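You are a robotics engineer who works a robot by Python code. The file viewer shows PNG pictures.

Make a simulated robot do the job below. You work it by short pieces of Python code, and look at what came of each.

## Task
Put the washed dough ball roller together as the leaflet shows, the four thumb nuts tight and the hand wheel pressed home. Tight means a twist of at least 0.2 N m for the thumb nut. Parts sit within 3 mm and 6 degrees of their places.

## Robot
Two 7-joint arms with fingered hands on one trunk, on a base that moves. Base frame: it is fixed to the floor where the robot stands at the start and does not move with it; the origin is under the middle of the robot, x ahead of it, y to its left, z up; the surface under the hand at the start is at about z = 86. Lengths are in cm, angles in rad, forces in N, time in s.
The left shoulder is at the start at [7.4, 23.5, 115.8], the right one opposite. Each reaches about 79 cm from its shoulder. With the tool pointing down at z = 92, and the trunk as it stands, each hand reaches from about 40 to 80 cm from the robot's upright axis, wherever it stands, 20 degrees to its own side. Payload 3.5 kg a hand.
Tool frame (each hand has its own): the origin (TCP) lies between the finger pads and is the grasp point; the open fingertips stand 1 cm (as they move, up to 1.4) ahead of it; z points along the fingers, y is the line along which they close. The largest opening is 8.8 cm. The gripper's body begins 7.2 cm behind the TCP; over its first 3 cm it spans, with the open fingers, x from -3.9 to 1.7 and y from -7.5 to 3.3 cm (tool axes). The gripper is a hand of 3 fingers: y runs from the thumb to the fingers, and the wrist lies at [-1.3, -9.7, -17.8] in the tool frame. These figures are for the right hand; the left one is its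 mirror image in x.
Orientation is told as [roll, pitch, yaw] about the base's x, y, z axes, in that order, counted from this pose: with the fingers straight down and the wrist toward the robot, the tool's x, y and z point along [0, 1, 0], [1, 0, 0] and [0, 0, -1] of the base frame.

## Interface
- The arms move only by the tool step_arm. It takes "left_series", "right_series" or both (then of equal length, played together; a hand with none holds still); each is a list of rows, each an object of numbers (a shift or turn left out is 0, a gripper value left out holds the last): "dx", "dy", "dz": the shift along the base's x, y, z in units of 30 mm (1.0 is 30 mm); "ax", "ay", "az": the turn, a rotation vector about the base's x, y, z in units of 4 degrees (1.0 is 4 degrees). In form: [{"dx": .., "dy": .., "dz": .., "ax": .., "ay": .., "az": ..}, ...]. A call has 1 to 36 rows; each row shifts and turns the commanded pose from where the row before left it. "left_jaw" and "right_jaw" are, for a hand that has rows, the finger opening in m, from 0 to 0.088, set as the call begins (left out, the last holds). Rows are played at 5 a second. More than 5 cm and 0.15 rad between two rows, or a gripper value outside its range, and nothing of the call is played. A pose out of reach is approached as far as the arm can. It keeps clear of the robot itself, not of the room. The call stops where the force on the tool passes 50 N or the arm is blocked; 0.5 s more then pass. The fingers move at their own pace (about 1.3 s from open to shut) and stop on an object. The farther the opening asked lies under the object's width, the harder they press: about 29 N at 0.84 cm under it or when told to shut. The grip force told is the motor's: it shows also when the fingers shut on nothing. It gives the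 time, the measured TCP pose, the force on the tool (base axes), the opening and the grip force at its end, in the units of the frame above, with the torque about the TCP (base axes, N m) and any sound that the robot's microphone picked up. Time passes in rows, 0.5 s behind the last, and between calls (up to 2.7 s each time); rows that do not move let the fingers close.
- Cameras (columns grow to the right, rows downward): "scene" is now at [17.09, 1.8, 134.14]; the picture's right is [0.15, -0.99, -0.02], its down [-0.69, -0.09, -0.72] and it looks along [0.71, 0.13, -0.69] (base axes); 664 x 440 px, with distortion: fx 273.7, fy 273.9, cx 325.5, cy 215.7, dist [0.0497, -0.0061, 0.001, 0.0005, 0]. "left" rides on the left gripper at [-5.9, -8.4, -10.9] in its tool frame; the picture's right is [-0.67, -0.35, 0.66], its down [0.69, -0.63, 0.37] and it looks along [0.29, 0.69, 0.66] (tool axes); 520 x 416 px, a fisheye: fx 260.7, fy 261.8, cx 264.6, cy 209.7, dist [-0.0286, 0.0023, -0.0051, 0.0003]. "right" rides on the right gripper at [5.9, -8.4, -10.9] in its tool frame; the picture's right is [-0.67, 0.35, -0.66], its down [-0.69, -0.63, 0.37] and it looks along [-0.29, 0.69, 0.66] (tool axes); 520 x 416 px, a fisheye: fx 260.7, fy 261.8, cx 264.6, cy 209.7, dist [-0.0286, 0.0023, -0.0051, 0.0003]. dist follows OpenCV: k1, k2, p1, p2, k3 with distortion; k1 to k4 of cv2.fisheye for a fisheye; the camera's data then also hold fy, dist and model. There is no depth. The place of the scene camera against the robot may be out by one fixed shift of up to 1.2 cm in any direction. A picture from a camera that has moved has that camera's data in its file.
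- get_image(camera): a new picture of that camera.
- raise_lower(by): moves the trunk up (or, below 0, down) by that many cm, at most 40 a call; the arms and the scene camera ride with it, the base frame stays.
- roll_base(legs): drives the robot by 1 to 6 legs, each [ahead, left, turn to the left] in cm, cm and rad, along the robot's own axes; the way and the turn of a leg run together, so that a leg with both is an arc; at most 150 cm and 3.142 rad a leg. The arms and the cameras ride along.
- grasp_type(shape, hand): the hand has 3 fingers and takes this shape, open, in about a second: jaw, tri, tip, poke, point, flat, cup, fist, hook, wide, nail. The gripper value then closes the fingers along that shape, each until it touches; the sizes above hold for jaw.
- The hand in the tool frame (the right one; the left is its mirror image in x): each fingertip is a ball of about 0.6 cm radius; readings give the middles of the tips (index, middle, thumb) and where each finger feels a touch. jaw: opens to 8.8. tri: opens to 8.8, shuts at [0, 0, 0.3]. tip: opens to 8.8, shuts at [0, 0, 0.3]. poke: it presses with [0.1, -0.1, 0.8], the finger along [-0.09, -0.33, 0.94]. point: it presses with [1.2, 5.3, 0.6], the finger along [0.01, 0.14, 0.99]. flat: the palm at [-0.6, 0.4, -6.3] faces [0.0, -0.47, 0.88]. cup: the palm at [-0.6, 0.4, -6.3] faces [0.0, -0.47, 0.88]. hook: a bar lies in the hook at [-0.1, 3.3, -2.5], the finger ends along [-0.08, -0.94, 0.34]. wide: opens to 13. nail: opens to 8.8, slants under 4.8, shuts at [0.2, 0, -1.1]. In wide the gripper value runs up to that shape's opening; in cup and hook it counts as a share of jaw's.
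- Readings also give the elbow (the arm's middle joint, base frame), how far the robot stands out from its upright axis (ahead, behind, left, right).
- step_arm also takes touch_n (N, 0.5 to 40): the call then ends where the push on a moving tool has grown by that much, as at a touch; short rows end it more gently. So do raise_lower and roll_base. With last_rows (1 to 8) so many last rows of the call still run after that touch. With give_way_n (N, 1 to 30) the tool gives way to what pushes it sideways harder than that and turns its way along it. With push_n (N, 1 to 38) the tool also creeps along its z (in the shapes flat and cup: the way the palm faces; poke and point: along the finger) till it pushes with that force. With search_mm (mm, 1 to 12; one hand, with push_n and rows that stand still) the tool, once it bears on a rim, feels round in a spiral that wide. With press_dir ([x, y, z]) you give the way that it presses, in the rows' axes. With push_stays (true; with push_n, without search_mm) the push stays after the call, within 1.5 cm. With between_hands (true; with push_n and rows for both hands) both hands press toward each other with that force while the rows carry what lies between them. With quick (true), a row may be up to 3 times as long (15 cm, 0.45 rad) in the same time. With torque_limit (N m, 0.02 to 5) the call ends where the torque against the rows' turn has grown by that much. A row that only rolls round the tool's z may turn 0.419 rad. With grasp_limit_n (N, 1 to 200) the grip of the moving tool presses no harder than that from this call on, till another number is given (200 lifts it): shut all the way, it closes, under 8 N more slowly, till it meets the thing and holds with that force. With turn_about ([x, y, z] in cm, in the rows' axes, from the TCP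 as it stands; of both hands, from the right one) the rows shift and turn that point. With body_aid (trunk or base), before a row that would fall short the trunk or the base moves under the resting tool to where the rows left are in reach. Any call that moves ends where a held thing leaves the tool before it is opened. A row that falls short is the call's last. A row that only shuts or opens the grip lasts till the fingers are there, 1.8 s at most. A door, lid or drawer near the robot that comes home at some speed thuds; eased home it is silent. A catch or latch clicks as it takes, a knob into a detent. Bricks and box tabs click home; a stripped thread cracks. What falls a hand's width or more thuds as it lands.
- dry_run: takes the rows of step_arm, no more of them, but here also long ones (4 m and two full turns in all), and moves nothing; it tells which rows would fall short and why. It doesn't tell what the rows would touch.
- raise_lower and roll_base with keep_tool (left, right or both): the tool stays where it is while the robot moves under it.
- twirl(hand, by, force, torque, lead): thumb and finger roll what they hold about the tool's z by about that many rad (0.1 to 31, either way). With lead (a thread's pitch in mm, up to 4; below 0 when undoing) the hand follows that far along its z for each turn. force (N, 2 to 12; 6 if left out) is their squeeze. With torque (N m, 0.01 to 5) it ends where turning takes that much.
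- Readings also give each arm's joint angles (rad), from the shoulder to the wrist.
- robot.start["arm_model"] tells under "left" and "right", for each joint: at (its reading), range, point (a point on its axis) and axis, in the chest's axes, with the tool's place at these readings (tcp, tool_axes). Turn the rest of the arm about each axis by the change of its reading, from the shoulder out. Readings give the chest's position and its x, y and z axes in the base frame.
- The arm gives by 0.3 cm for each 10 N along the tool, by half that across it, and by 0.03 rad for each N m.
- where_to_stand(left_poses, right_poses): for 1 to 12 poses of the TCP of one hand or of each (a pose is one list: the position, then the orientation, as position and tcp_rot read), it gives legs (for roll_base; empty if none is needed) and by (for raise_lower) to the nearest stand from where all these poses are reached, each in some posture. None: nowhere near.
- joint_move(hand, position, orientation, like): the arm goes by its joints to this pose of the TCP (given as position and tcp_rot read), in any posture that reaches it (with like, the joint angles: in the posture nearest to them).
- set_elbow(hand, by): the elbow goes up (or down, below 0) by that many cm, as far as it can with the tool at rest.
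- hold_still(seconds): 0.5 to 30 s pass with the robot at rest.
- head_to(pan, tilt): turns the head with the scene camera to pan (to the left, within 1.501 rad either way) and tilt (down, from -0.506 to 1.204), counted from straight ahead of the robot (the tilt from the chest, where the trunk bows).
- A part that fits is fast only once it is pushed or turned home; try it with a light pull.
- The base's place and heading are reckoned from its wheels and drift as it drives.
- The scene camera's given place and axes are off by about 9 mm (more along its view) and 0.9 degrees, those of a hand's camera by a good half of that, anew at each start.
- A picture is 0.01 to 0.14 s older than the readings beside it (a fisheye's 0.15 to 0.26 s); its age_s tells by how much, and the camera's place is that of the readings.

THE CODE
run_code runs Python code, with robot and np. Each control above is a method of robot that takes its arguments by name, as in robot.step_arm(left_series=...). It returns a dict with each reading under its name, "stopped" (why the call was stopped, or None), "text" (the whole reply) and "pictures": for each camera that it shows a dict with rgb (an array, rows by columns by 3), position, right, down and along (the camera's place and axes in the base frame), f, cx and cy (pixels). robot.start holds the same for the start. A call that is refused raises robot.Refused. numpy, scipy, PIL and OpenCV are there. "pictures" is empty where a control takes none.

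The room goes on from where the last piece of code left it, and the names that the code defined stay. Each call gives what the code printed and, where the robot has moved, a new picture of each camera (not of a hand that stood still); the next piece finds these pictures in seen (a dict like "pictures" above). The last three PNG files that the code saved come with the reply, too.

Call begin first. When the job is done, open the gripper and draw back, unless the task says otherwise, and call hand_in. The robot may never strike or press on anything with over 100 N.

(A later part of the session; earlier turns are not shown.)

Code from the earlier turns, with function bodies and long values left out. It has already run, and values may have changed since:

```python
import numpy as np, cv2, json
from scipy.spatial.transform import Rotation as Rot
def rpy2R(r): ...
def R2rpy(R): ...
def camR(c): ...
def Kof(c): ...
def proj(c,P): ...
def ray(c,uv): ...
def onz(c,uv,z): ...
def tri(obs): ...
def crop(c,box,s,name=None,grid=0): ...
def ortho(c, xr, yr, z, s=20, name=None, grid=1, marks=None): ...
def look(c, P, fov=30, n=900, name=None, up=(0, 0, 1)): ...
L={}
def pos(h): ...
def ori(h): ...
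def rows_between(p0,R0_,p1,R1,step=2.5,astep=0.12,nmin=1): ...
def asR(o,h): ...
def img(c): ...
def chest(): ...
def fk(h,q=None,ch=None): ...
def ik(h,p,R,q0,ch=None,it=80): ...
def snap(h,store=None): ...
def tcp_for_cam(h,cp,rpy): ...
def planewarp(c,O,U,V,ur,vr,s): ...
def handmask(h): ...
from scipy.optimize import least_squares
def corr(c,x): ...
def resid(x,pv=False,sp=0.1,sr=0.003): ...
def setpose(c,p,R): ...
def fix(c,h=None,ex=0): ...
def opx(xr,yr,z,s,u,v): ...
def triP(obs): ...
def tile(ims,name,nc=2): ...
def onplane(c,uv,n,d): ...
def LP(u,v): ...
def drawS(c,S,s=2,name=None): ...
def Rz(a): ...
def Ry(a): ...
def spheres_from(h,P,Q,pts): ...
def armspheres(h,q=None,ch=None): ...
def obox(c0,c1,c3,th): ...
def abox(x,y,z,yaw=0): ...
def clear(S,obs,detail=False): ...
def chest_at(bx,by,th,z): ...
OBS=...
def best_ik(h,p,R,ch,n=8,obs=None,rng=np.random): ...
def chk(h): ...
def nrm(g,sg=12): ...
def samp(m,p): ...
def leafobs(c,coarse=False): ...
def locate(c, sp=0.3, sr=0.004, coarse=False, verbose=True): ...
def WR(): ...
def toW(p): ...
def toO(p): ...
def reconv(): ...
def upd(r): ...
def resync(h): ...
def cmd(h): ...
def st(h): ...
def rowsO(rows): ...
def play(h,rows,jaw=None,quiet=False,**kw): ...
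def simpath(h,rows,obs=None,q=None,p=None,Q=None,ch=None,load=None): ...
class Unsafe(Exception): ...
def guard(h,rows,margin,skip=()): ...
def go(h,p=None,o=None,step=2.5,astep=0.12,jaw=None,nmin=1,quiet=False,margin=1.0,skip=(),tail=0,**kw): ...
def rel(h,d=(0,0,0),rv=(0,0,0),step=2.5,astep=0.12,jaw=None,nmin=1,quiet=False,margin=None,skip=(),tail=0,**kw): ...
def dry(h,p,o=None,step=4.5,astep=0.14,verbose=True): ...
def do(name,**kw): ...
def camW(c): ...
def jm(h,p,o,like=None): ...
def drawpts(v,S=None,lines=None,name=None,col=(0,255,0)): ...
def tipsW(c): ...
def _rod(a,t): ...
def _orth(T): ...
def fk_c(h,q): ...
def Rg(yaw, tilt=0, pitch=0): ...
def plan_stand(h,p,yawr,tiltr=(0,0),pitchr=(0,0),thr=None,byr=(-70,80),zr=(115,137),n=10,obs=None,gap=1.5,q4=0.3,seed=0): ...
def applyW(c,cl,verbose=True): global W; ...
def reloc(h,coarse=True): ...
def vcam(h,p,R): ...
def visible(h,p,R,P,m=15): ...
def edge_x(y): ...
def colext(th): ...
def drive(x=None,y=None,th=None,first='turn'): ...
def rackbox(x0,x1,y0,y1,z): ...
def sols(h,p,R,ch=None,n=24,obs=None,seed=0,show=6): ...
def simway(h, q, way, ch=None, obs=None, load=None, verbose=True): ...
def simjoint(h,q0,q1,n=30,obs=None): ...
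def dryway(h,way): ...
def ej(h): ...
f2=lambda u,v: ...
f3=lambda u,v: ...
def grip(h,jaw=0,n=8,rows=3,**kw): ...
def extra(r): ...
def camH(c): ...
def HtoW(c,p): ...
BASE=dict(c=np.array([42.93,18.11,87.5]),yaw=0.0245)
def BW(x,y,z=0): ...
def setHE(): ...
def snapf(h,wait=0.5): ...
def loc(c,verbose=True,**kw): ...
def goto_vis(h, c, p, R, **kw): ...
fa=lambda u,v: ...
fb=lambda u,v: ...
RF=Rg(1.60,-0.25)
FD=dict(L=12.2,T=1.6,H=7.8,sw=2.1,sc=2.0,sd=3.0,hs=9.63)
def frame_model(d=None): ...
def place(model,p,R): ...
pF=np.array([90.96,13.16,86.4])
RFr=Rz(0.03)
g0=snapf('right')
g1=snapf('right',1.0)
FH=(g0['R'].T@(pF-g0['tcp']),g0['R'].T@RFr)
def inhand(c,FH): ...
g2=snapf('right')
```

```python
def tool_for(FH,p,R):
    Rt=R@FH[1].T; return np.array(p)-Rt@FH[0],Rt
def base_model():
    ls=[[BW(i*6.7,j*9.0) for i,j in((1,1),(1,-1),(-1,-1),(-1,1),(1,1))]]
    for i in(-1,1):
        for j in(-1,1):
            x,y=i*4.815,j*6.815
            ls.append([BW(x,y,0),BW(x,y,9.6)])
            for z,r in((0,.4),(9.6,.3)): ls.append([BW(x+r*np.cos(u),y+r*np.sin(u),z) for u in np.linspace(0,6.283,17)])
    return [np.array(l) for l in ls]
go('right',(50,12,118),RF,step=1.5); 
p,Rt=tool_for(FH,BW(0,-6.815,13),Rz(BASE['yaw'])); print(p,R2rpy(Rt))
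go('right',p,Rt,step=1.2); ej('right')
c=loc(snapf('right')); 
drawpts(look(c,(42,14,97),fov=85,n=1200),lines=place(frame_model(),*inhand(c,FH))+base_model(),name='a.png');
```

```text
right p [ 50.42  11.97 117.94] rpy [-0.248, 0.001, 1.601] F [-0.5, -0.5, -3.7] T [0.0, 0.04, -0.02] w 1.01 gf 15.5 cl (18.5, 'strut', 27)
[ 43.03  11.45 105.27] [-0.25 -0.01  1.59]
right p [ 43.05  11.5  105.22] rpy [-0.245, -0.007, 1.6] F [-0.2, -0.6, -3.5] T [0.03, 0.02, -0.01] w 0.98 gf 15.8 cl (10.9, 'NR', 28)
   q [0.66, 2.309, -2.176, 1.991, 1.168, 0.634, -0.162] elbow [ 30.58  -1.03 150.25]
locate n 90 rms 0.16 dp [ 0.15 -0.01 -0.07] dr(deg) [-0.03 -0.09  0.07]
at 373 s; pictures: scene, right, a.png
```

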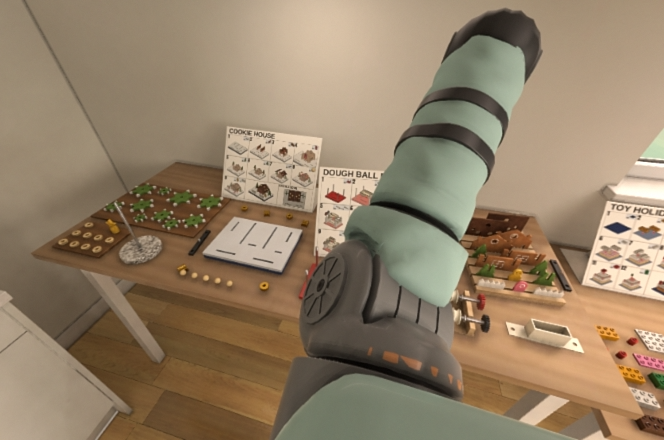

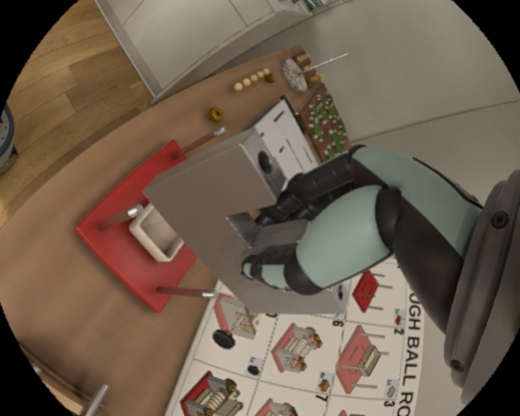

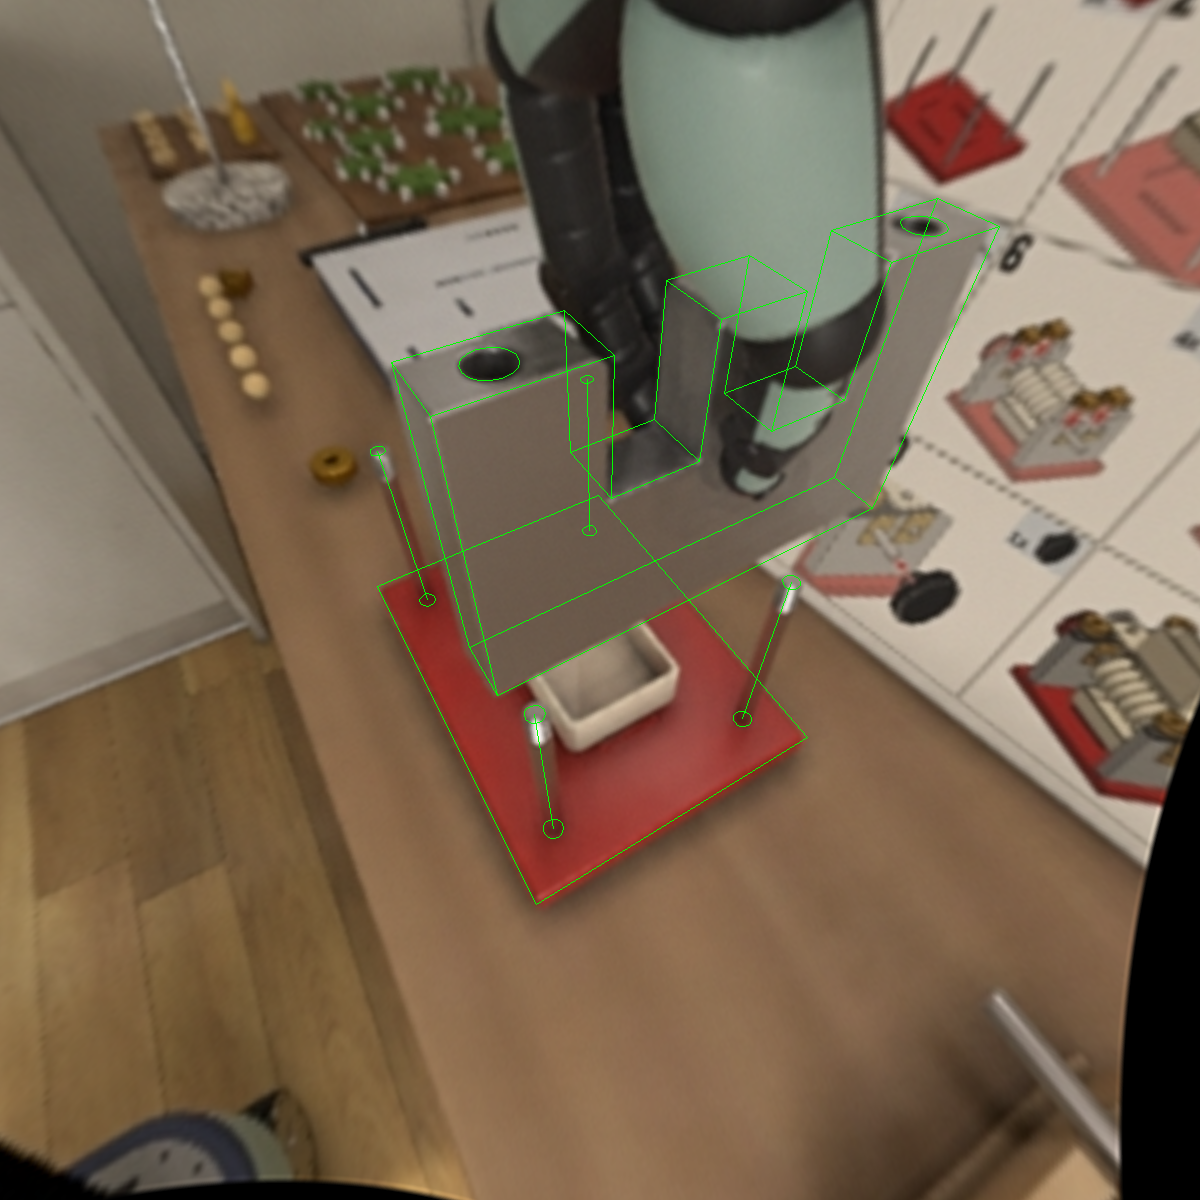

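```python
h8=r'''
def sample_segs(segs,ds=0.2,trim=0.15):
    out=[]
    for k,l in enumerate(segs):
        l=np.array(l,float)
        if len(l)==2:
            n=np.linalg.norm(l[1]-l[0]); m=max(2,int((n-2*trim)/ds)); out+=[(k,0,t) for t in np.linspace(trim/n,1-trim/n,m)]
        else: out+=[(k,i,0.5) for i in range(len(l)-1)]
    return out
def seg_pts(segs,idx):
    A=np.array([segs[k][i] for k,i,t in idx],float); B=np.array([segs[k][i+1] for k,i,t in idx],float); t=np.array([x[2] for x in idx])[:,None]
    return A+(B-A)*t,(B-A)/np.linalg.norm(B-A,axis=1)[:,None]
def find_edges(c,P,D,rng=3.0,thr=3.0):
    uv=proj(c,P); t=proj(c,P+0.02*D)-uv; t/=np.linalg.norm(t,axis=1)[:,None]+1e-12; n=np.c_[-t[:,1],t[:,0]]
    s=np.arange(-rng-1,rng+1.01,0.25); im=c['rgb'].astype(np.float32); prof=0
    for o in(-1,0,1):
        X=(uv+o*t)[:,None,:]+s[None,:,None]*n[:,None,:]
        prof=prof+cv2.remap(im,X[...,0].astype(np.float32),X[...,1].astype(np.float32),cv2.INTER_CUBIC)/3
    g=np.linalg.norm(prof[:,6:]-prof[:,:-6],axis=2)/1.5/np.sqrt(3); ss=s[3:-3]
    j=np.argmax(g*np.exp(-(ss/rng)**2/2),1); ok=np.ones(len(P),bool); off=np.zeros(len(P)); gm=np.zeros(len(P))
    for i in range(len(P)):
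        k=j[i]
        while 0<k<len(ss)-1 and max(g[i,k-1],g[i,k+1])>g[i,k]: k+=1 if g[i,k+1]>g[i,k-1] else -1
        if k in(0,len(ss)-1) or g[i,k]<thr or not(2<uv[i,0]<im.shape[1]-3 and 2<uv[i,1]<im.shape[0]-3): ok[i]=False; continue
        lo,hi=max(k-4,0),min(k+5,len(ss)); w=np.clip(g[i,lo:hi]-0.7*g[i,k],0,None); off[i]=(w*ss[lo:hi]).sum()/w.sum(); gm[i]=g[i,k]
    return uv+off[:,None]*n,n,ok,gm
def edgefit(cams,segfun,x0,sig,rngs=(4,2.5,1.8),thr=3.0,ds=0.2,verbose=True,sp=0.5):
    # segfun(x,k) -> list of polylines in the frame of camera k
    x=np.array(x0,float); x0=x.copy(); sig=np.array(sig,float)
    idx=[sample_segs(segfun(x,k),ds) for k in range(len(cams))]
    for rg in rngs:
        ob=[find_edges(c,*seg_pts(segfun(x,k),idx[k]),rg,thr) for k,c in enumerate(cams)]
        def res(x):
            r=[(((proj(c,seg_pts(segfun(x,k),idx[k])[0])-ob[k][0])*ob[k][1]).sum(1)*np.minimum(1,ob[k][3]/8)**.5)[ob[k][2]] for k,c in enumerate(cams)]
            return np.r_[np.concatenate(r)/sp,2*(x-x0)/sig]
        s=least_squares(res,x,loss='cauchy',x_scale=sig,f_scale=1.0); x=s.x
    r=s.fun[:-len(x)]*sp
    if verbose: print('edgefit n',len(r),'of',sum(map(len,idx)),'med|r| %.2f'%np.median(np.abs(r)),'x',np.round(x,3).tolist())
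    return x
def circ(c,r,n=16,a0=0,a1=6.2832,ax='z'):
    u=np.linspace(a0,a1,n+1); z=0*u
    d={'z':np.c_[np.cos(u),np.sin(u),z],'y':np.c_[np.cos(u),z,np.sin(u)]}[ax]
    return np.array(c,float)+r*d
def dpose(p,R,x): return np.array(p)+R@np.array(x[:3]),R@Rot.from_rotvec(x[3:6]).as_matrix()
'''
open('h8.py','w').write(h8); exec(h8)
def frame_vis(d):
    a=d['L']/2; t=d['T']/2; H=d['H']; s0=d['sc']-d['sw']/2; s1=d['sc']+d['sw']/2; zb=H-d['sd']
    ls=[[(-a,-t,0),(a,-t,0)],[(-a,t,0),(-a,t,H)],[(-a,-t,0),(-a,-t,H)],[(-a,t,0),(-a,-t,0)],[(a,-t,0),(a,-t,H)],[(-a,t,H),(-s1-.3,t,H)],[(-a,t,H),(-a,-t,H)],[(-a,-t,H),(-s1-.3,-t,H)],
        [(-s1,-t,zb),(-s1,-t,H-.4)],[(-s1,-t,zb),(-s0,-t,zb)],[(-s0,-t,zb),(-s0,-t,H-.4)],[(a,-t,H),(a,t,H)],[(a,-t,H),(s1+.5,-t,H)],circ((-d['hs']/2,0,H),d['hr']),circ((d['hs']/2,0,H),d['hr'])]
    return [np.array(l,float) for l in ls]
FD['hr']=0.46
cams=[g1,g2,c]; keys=['L','T','H','sw','sc','sd','hr']
def sf(x,k):
    d=dict(FD); 
    for i,kk in enumerate(keys): d[kk]=FD[kk]+x[6+i]
    return place(frame_vis(d),*inhand(cams[k],dpose(*FH,x)))
x=edgefit(cams,sf,np.zeros(13),[.3]*3+[.03]*3+[.3,.1,.3,.2,.1,.3,.1])
drawpts(look(c,(42,12,103),fov=75,n=1100),lines=sf(x,2),name='a.png');
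```

```text
edgefit n 765 of 858 med|r| 0.40 x [-0.046, 0.03, 0.249, -0.004, 0.005, 0.0, 0.213, -0.066, -0.261, 0.254, 0.008, -0.018, 0.021]
at 373 s; pictures: a.png
```

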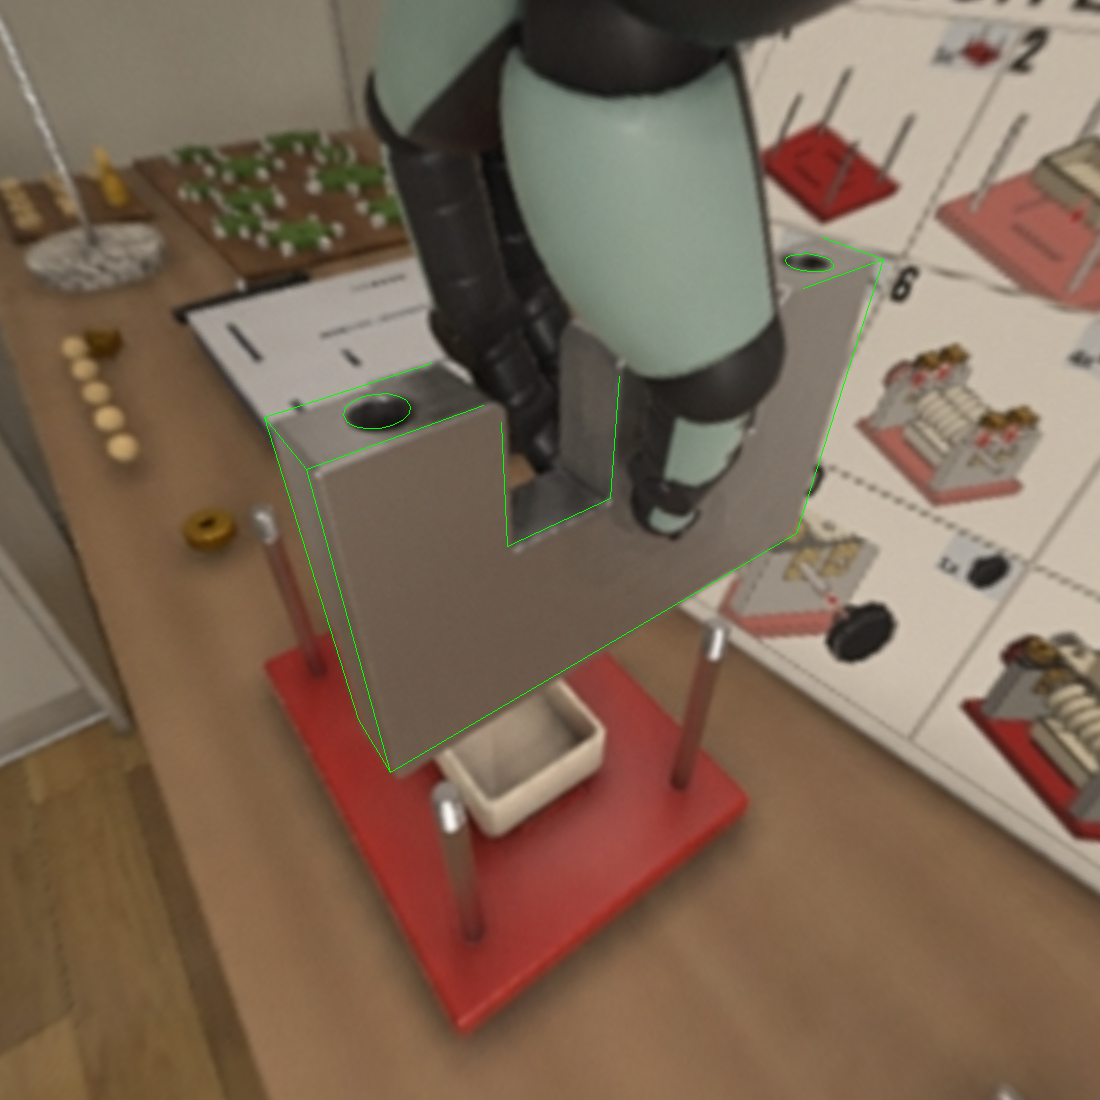

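```python
FH=dpose(*FH,x)
for i,kk in enumerate(keys): FD[kk]+=x[6+i]
def part_err(c,FH,p,R):
    a,Q=inhand(c,FH); e=Rz(BASE['yaw']).T@(a-p); r=Rot.from_matrix(Q@R.T).as_rotvec(); print('   part err',e,'rot',np.round(r,4).tolist()); return e,r
def move_part(h,c,FH,p,R,**kw):
    pt,Rt=tool_for(FH,p,R); return goto_vis(h,c,pt,Rt,**kw)
RB=Rz(BASE['yaw'])
move_part('right',c,FH,BW(0,-6.815,10.4),RB,step=0.6)
c=loc(snapf('right')); part_err(c,FH,BW(0,-6.815,10.4),RB)
def rodaxes(z0=9.6,z1=18,js=(-1,1)): return [np.array([BW(i*4.815,j*6.815,z0),BW(i*4.815,j*6.815,z1)]) for i in(-1,1) for j in js]
drawpts(look(c,(42,12,97),fov=75,n=1200),lines=place(frame_vis(FD),*inhand(c,FH))+base_model()+rodaxes(js=(-1,)),name='a.png');
```

```text
right p [ 43.14  11.46 102.3 ] rpy [-0.26, -0.012, 1.592] F [-0.2, -0.4, -3.3] T [0.0, 0.01, 0.0] w 0.98 gf 15.9 cl (8.2, 'NR', 28)
locate n 71 rms 0.11 dp [ 0.19 -0.04 -0.01] dr(deg) [-0.14 -0.09  0.1 ]
   part err [ 0.16  0.03 -0.11] rot [-0.0018, -0.0045, -0.0016]
at 376 s; pictures: scene, right, a.png
```

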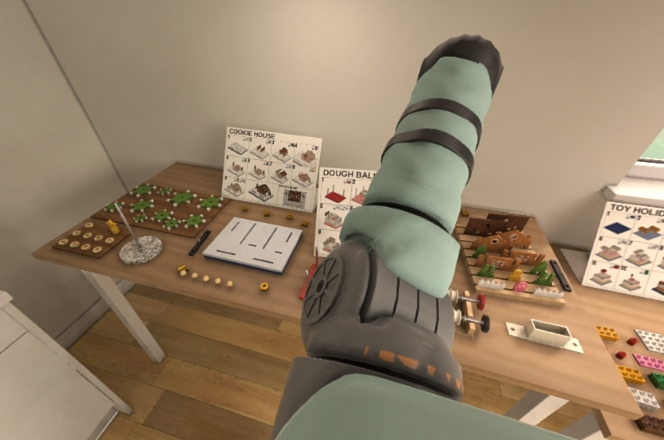

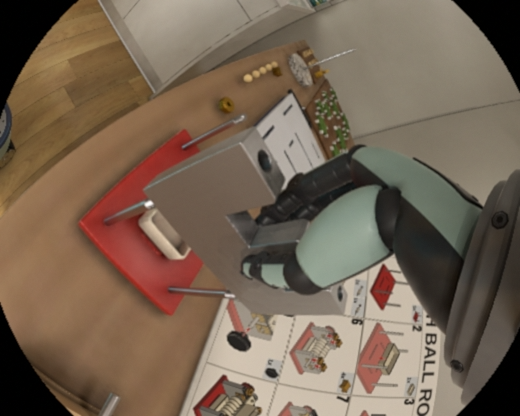

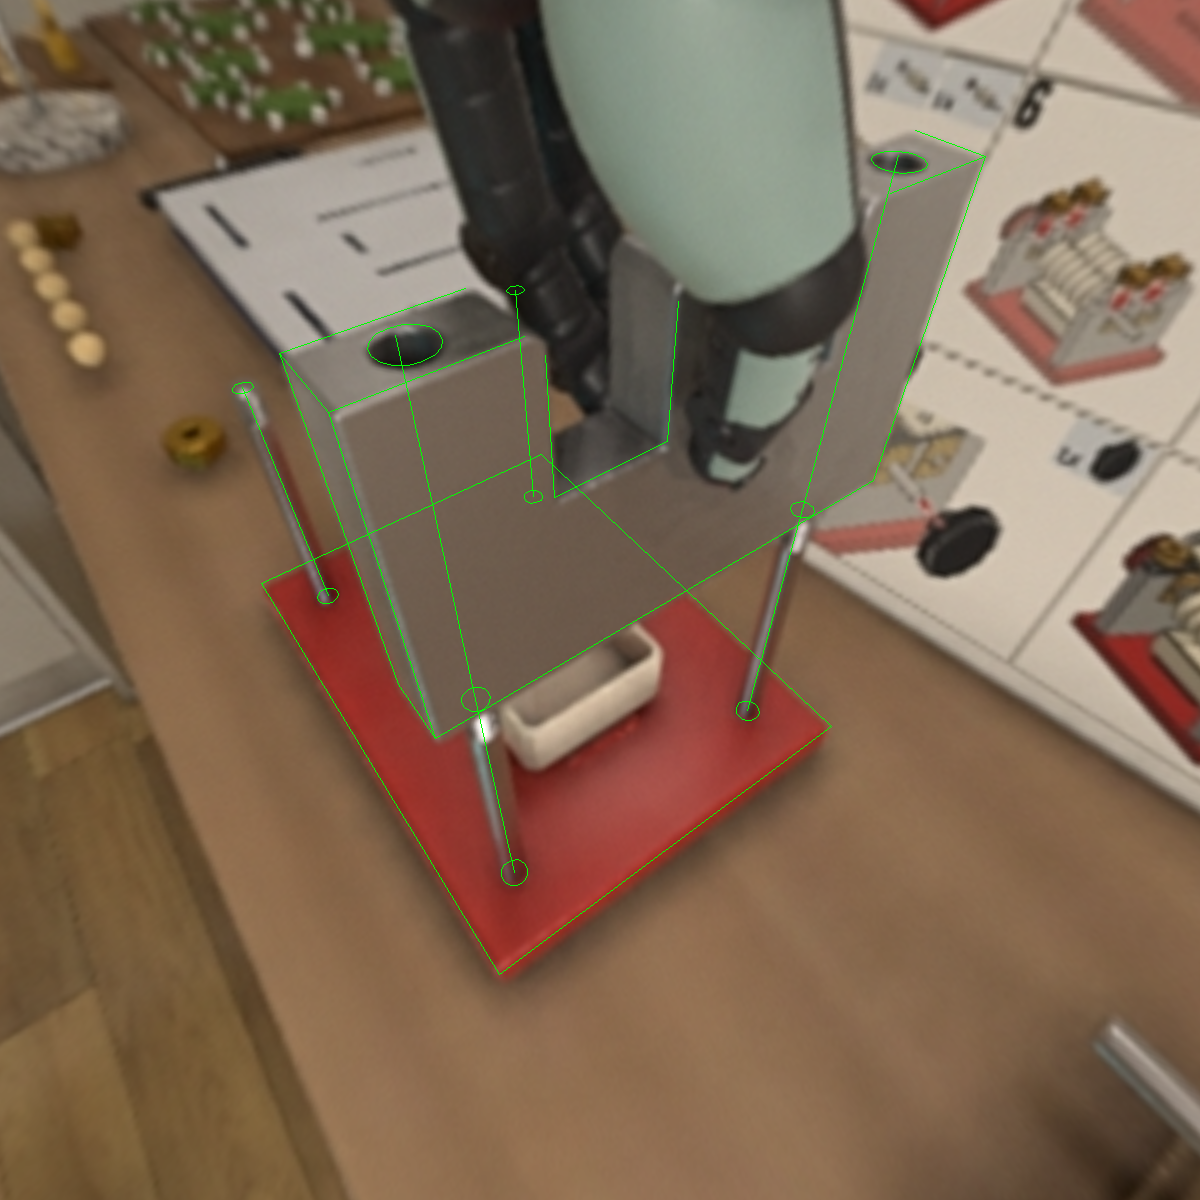

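```python
move_part('right',c,FH,BW(0,-6.815,10.2),RB,step=0.3,quiet=True)
c=loc(snapf('right')); e,r_=part_err(c,FH,BW(0,-6.815,10.2),RB)
if np.abs(e[:2]).max()>0.05:
    move_part('right',c,FH,BW(0,-6.815,10.2),RB,step=0.3,quiet=True)
    c=loc(snapf('right')); e,r_=part_err(c,FH,BW(0,-6.815,10.2),RB)
rel('right',(0,0,-1.8),step=0.08,touch_n=3)
c=loc(snapf('right')); e,r_=part_err(c,FH,BW(0,-6.815,0),RB); print(L['right_mean force'])
drawpts(look(c,(42,12,97),fov=75,n=900),lines=place(frame_vis(FD),*inhand(c,FH))+rodaxes(0,js=(-1,)),name='a.png');
```

```text
locate n 67 rms 0.12 dp [ 0.13  0.02 -0.06] dr(deg) [-0.03 -0.04  0.08]
   part err [-0.05  0.04  0.03] rot [0.0033, 0.0077, -0.0021]
right p [ 42.83  11.51 100.42] rpy [-0.248, -0.015, 1.591] F [-0.5, 0.2, -3.0] T [0.01, -0.05, 0.03] w 0.98 gf 15.7 cl (6.5, 'NR', 28)
locate n 55 rms 0.15 dp [ 0.21  0.01 -0.04] dr(deg) [-0.1  -0.01  0.11]
   part err [-0.13  0.12  8.4 ] rot [0.0025, 0.008, -0.0018]
[0.13, 0.33, -2.73]
at 382 s; pictures: scene, right, a.png
```

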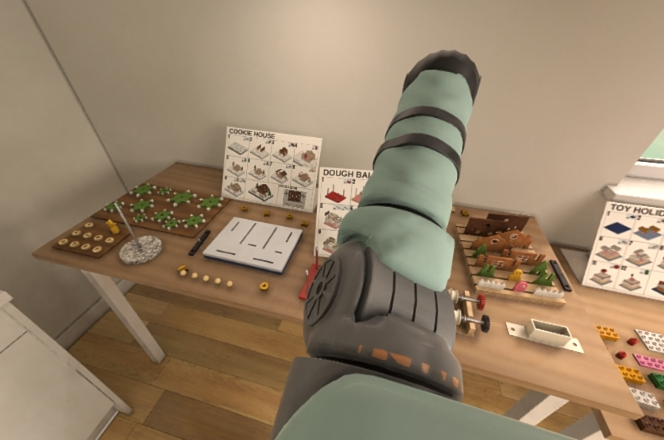

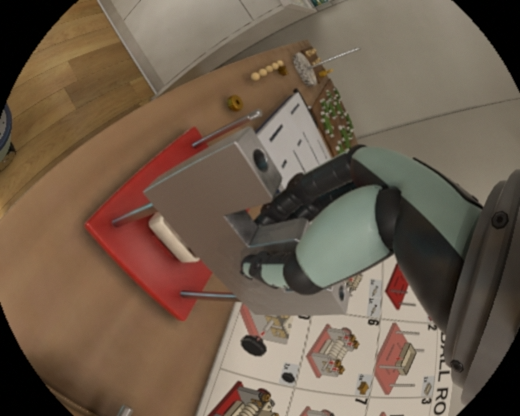

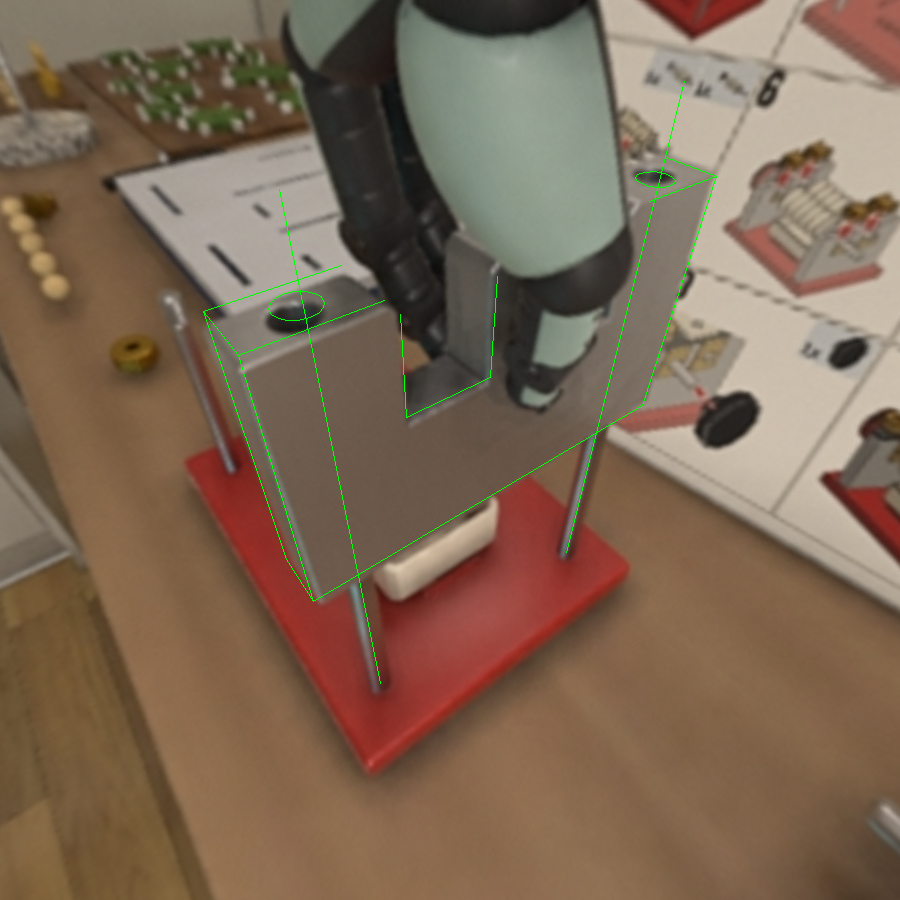

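```python
def refit_frame(c,FH,sig=(.3,.3,.3,.03,.03,.03)):
    sf=lambda x,k: place(frame_vis(FD),*inhand(c,dpose(*FH,x)))
    x=edgefit([c],sf,np.zeros(6),sig,rngs=(6,3,1.8)); return dpose(*FH,x)
FH=refit_frame(c,FH); e,r_=part_err(c,FH,BW(0,-6.815,0),RB)
for z in (7.0,5.0):
    r=move_part('right',c,FH,BW(0,-6.815,z),RB,step=0.12,touch_n=4)
    c=loc(snapf('right')); FH=refit_frame(c,FH); e,r_=part_err(c,FH,BW(0,-6.815,0),RB); print(L['right_mean force'])
    if r['stopped']: break
drawpts(look(c,(42,12,94),fov=80,n=900),lines=place(frame_vis(FD),*inhand(c,FH))+base_model(),name='a.png');
```

```text
edgefit n 265 of 285 med|r| 0.20 x [0.093, -0.04, -0.031, -0.002, -0.028, 0.003]
   part err [-0.04  0.08  8.37] rot [0.0011, -0.0205, 0.001]
right p [43.14 11.32 99.17] rpy [-0.23, -0.011, 1.593] F [-0.1, 0.5, -2.6] T [-0.01, -0.03, 0.05] w 1.04 gf 16.1 cl (5.6, 'NR', 27)
locate n 48 rms 0.16 dp [ 0.13  0.06 -0.07] dr(deg) [-0.09 -0.01  0.12]
edgefit n 278 of 285 med|r| 0.23 x [0.042, 0.118, 0.012, 0.029, -0.01, -0.007]
   part err [0.09 0.07 7.07] rot [0.0269, -0.0118, -0.0026]
[-0.45, 1.66, -2.91]
  >> stopped in row 18 (right hand): the force on the tool changed by as much as was asked; the commanded pose now lies on the row's line, as far along as the tool got
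right p [43.06 11.32 97.2 ] rpy [-0.22, 0.006, 1.592] F [0.2, 3.5, -3.5] T [0.05, 0.01, -0.01] w 0.87 gf 15.7 cl (4.3, 'NR', 27)
locate n 42 rms 0.16 dp [ 0.17  0.04 -0.08] dr(deg) [-0.08 -0.02  0.11]
edgefit n 259 of 285 med|r| 0.19 x [-0.01, 0.09, -0.093, 0.014, 0.004, 0.004]
   part err [0.06 0.08 5.01] rot [0.0217, 0.002, -0.0007]
[0.09, 2.08, -3.25]
at 390 s; pictures: scene, right, a.png
```

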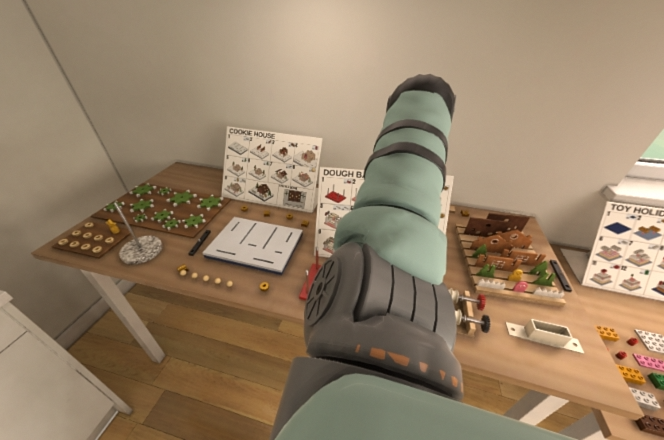

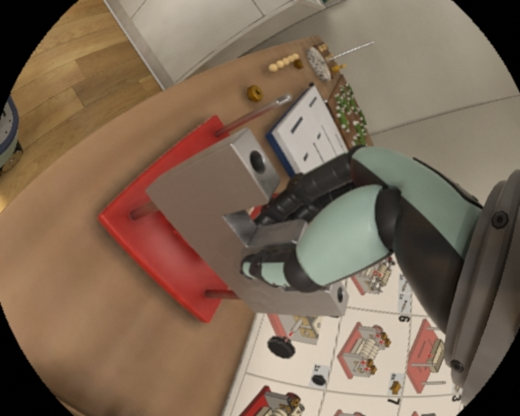

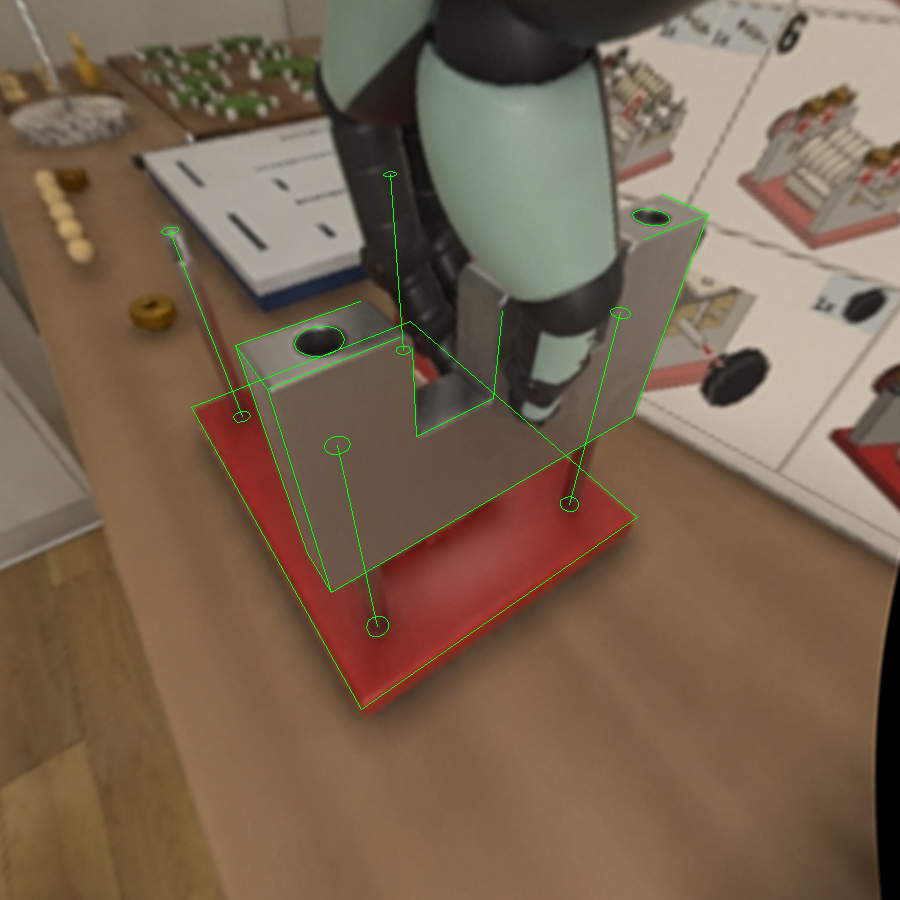

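```python
def fmean(h,t=1.0):
    do('hold_still',seconds=t); return WR()@np.array(L[h+'_mean force'])
def centre(h,gain=0.06,tol=0.6,n=4):
    for i in range(n):
        f=fmean(h); print('   F',f)
        if np.linalg.norm(f[:2])<tol: break
        d=np.r_[np.clip(f[:2]*gain,-.15,.15),0]; rel(h,d,quiet=True)
centre('right')
for dz in (1.5,1.5,1.5):
    r=rel('right',(0,0,-dz),step=0.12,touch_n=4); centre('right')
    if r['stopped']: break
c=loc(snapf('right')); FH=refit_frame(c,FH); e,r_=part_err(c,FH,BW(0,-6.815,0),RB)
drawpts(look(c,(42,12,92),fov=85,n=900),lines=place(frame_vis(FD),*inhand(c,FH))+base_model(),name='a.png');
```

```text
F [-0.23  1.89 -3.59]
   F [-0.05  2.08 -3.45]
   F [ 0.15 -0.06 -3.17]
right p [42.98 11.47 95.54] rpy [-0.22, 0.006, 1.593] F [0.6, -0.7, -3.3] T [0.0, 0.0, 0.0] w 0.82 gf 15.8 cl (3.7, 'NR', 27)
   F [ 0.19  0.27 -3.19]
right p [43.11 11.49 93.97] rpy [-0.22, 0.006, 1.593] F [0.1, 0.3, -4.1] T [0.02, 0.0, -0.02] w 0.82 gf 16.5 cl (3.3, 'NR', 23)
   F [ 0.04 -0.02 -3.17]
right p [42.99 11.66 92.57] rpy [-0.22, 0.008, 1.593] F [0.8, -0.1, -3.4] T [0.01, -0.01, 0.02] w 1.0 gf 16.1 cl (2.3, 'NR', 23)
   F [ 0.02 -0.14 -3.1 ]
locate n 27 rms 0.14 dp [ 0.17 -0.01 -0.02] dr(deg) [-0.03 -0.03 -0.  ]
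edgefit n 266 of 285 med|r| 0.18 x [0.017, -0.136, 0.042, -0.023, -0.007, -0.015]
   part err [0.04 0.12 0.39] rot [-0.0002, -0.005, -0.0165]
at 407 s; pictures: scene, right, a.png
```

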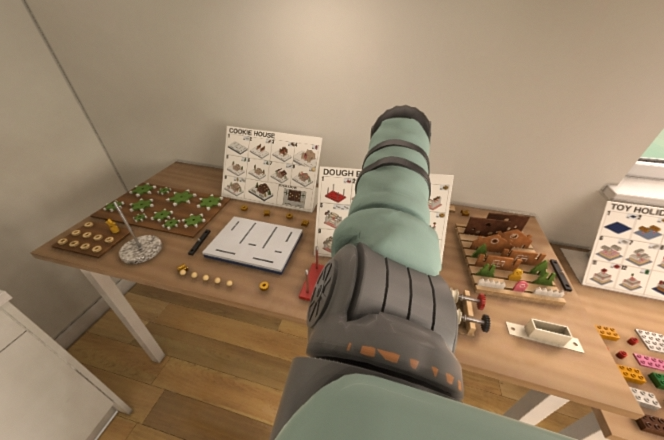

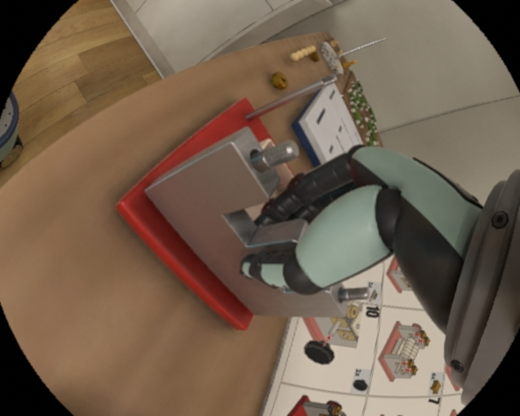

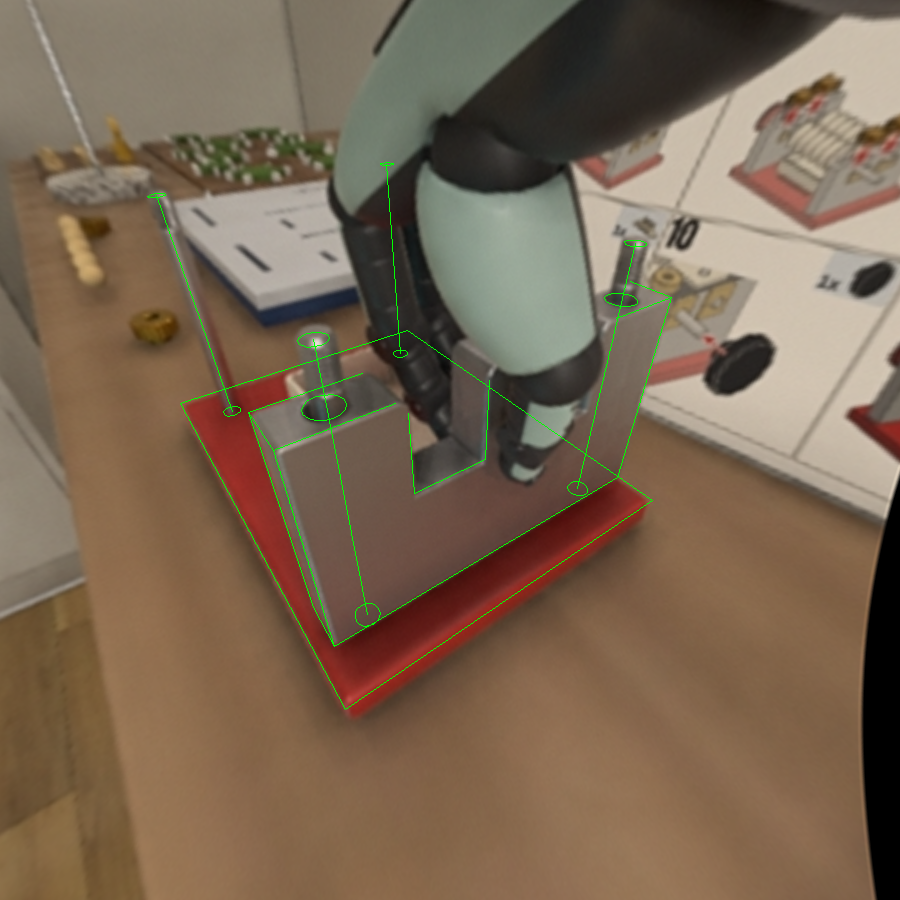

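```python
rel('right',(0,0,-0.8),step=0.05,touch_n=4.5); print(fmean('right'))
c=loc(snapf('right')); FH=refit_frame(c,FH); e,r_=part_err(c,FH,BW(0,-6.815,0),RB)
rel('right',jaw=3.2,nmin=5); print(fmean('right'))
rel('right',(0,0,7),step=0.8,touch_n=4); 
c=loc(snapf('right'))
x=edgefit([c],lambda x,k: place(frame_vis(FD),*dpose(BW(0,-6.815,0),RB,x)),np.zeros(6),[.2,.2,.2,.01,.01,.02])
drawpts(look(c,(42,13,92),fov=70,n=900),lines=place(frame_model(),BW(0,-6.815,0),RB)+base_model(),name='a.png');
```

```text
>> stopped in row 14 (right hand): the force on the tool changed by as much as was asked; the commanded pose now lies on the row's line, as far along as the tool got
right p [43.02 11.48 92.05] rpy [-0.221, 0.013, 1.592] F [-1.3, 1.1, -0.3] T [0.01, -0.01, 0.01] w 1.13 gf 15.9 cl (2.0, 'NR', 23)
[-0.3   0.1  -0.16]
locate n 25 rms 0.14 dp [ 0.09  0.05 -0.06] dr(deg) [-0.08 -0.03  0.06]
edgefit n 265 of 285 med|r| 0.19 x [0.016, -0.031, 0.062, -0.006, 0.009, 0.014]
   part err [-0.    0.04 -0.06] rot [-0.014, 0.0025, -0.002]
right p [43.15 11.55 92.  ] rpy [-0.222, 0.014, 1.591] F [-0.11, -0.27, -0.17] T [0.02, 0.04, -0.01] w 3.24 gf 0.1 cl (2.1, 'NR', 23)
[0.12 0.12 0.16]
right p [42.98 11.52 98.99] rpy [-0.22, 0.012, 1.593] F [0.4, -1.1, -0.2] T [0.03, 0.01, 0.02] w 3.24 gf 0.1 cl (5.5, 'NR', 28)
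locate n 49 rms 0.15 dp [ 0.12 -0.04 -0.02] dr(deg) [-0.2  -0.08  0.15]
edgefit n 271 of 285 med|r| 0.12 x [-0.036, -0.007, -0.128, 0.004, 0.001, 0.002]
at 418 s; pictures: scene, right, a.png
```

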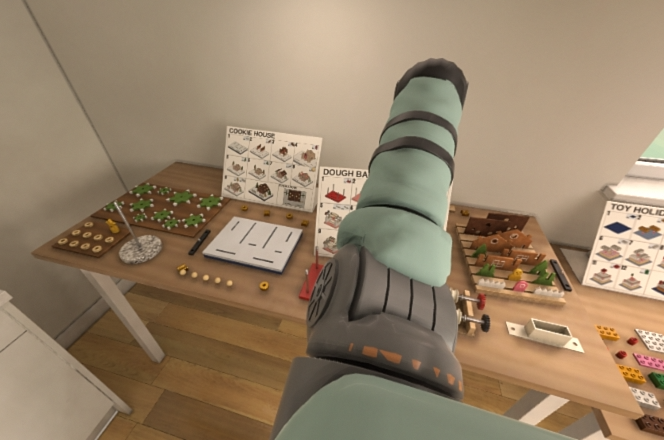

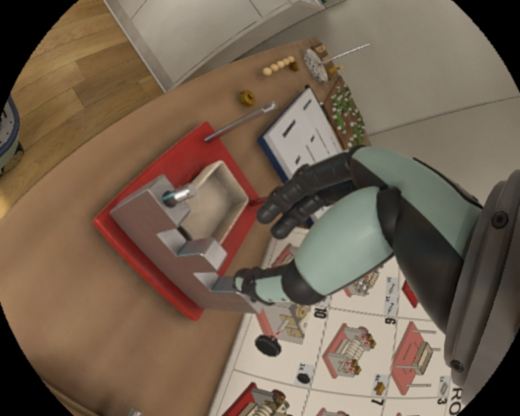

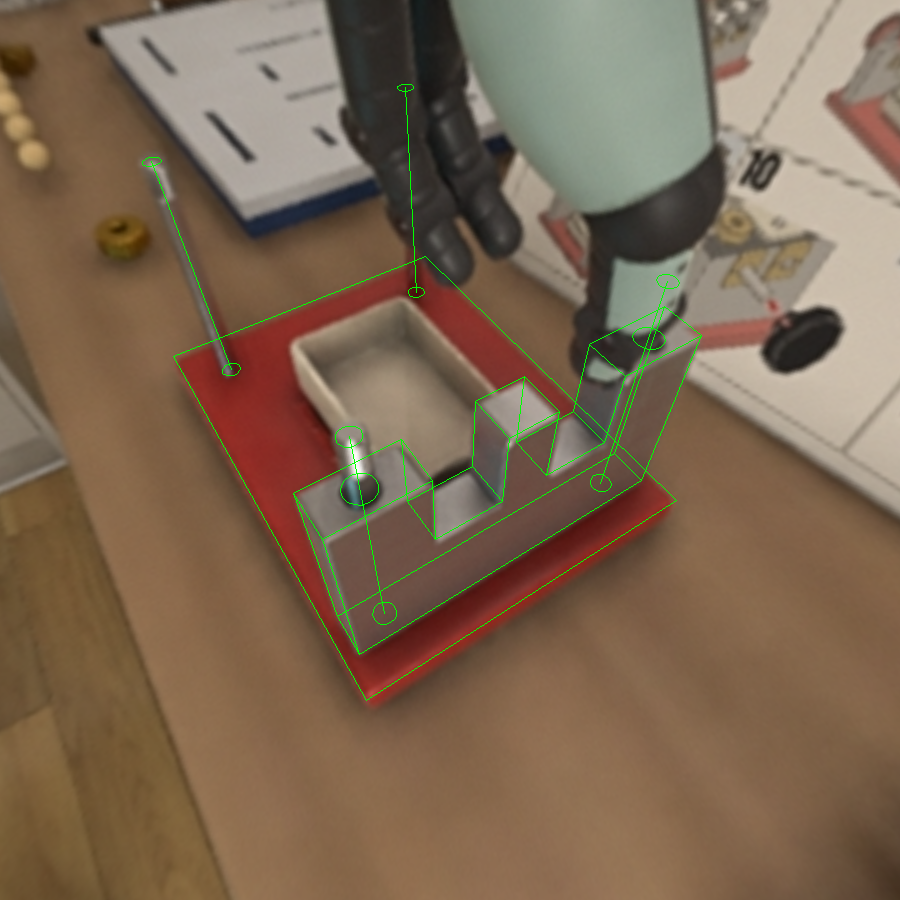

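```python
def bbox(x,y,z): return (BW(np.mean(x),np.mean(y),np.mean(z)),Rz(BASE['yaw']),np.abs([x[1]-x[0],y[1]-y[0],z[1]-z[0]])/2)
OBS['fR']=bbox((-6.2,6.2),(-7.6,-6.0),(0,7.6))
RF=Rg(1.60,-0.25)
go('right',(44,11.5,108),RF,quiet=True); go('right',(50,12,118),RF,quiet=True); go('right',(56,12,128),RF); ej('right')
drive(-18,9.2,1.594); reloc('right')
def to_table(y,th=1.594,gap=2.0,cam='scene'):
    drive(edge_x(y)-colext(th)-7.5,y,th); reloc(cam)
    drive(edge_x(y)-colext(th)-gap-0.3,y,th)
to_table(9.2)
do('raise_lower',by=128-L['chest position'][2]); reloc('scene'); st('right'); ej('right')
```

```text
right p [ 56.04  12.12 127.88] rpy [-0.251, 0.001, 1.597] F [-0.3, 0.0, 1.2] T [-0.01, 0.0, 0.01] w 3.24 gf 0.0 cl (22.6, 'leaf', 27)
   q [0.042, 2.491, -1.702, 1.391, 0.469, 1.281, 0.642] elbow [ 26.37   4.37 156.11]
base [-17.84   9.6    1.6 ] gap 32.1 None
reloc right n 185 rms 0.12 [-0.02 -0.18 -0.03] [-0.1  -0.1  -0.12]
W [-0.245, -0.2716, 0.0078] base [-17.93   9.87   1.59]
base [7.32 9.46 1.59] gap 7.0 None
reloc scene n 39 rms 0.15 [-0.08 -0.08  0.08] [-0.05 -0.04 -0.  ]
W [-0.3254, -0.3476, 0.0078] base [7.21 9.38 1.59]
base [12.03  9.15  1.6 ] gap 2.2 None
reloc scene n 69 rms 0.11 [0.1  0.11 0.13] [-0.12  0.   -0.06]
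W [-0.2389, -0.2108, 0.0067] base [12.11  9.27  1.6 ]
right p [ 86.59  18.49 122.02] rpy [-0.25, 0.0, 1.602] F [0.05, -0.3, -0.1] T [0.0, -0.02, 0.02] w 3.24 gf 0.0 cl (10.9, 'wall', 21)
   q [0.152, 2.498, -1.749, 1.384, 0.415, 1.267, 0.667] elbow [ 56.56  10.37 150.14]
at 432 s; pictures: scene, right, left
```

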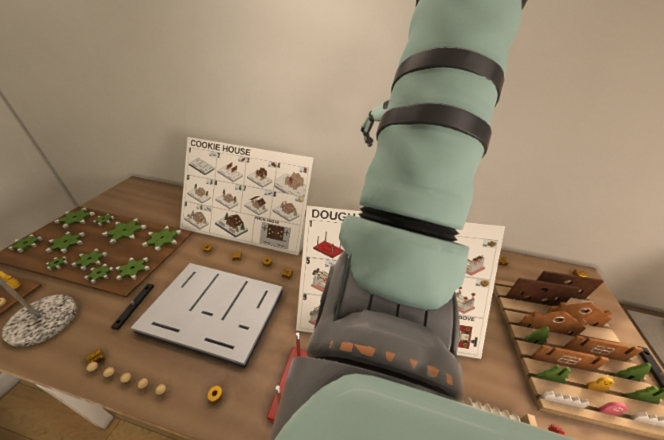

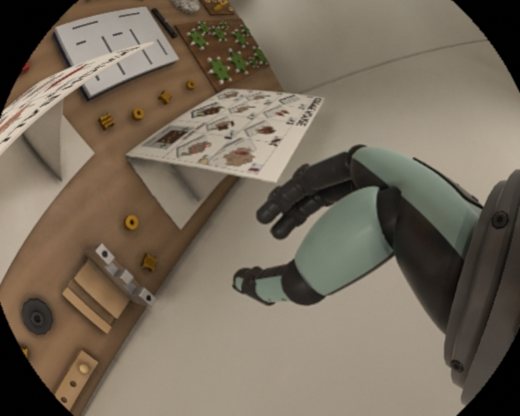

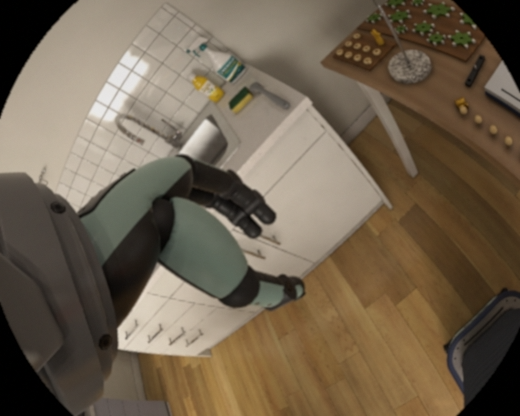

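```python
del OBS['frameL']
for z in (114,107,101):
    go('right',(90.7,19.3,z),RF,jaw=3.2,step=1.5,margin=3,quiet=z>102)
ej('right'); c=snapf('right')
pF=np.array([90.7,19.3,86.65]); RFr=Rz(0.028)
x=edgefit([c],lambda x,k: place(frame_vis(FD),*dpose(pF,RFr,x)),np.zeros(6),[.4,.4,.1,.003,.003,.02],rngs=(6,3,1.8))
pF,RFr=dpose(pF,RFr,x); print(pF,c['tcp'],c['cmd'][0])
drawpts(look(c,pF+[0,0,4],fov=50,n=800),lines=place(frame_model(),pF,RFr),name='a.png');
```

```text
right p [ 90.6   19.32 100.96] rpy [-0.25, -0.001, 1.603] F [0.0, 0.0, 0.0] T [-0.01, 0.03, 0.01] w 3.24 gf 0.0 cl (6.8, 'wall', 21)
   q [0.232, 1.96, -1.906, 1.164, 0.777, 1.08, 0.407] elbow [ 65.36  12.16 136.58]
edgefit n 245 of 285 med|r| 0.21 x [0.115, 0.356, -0.008, 0.029, -0.0, -0.004]
[90.8  19.66 86.64] [ 90.48  19.35 101.1 ] [ 90.68  19.3  100.99]
at 437 s; pictures: scene, right, a.png
```

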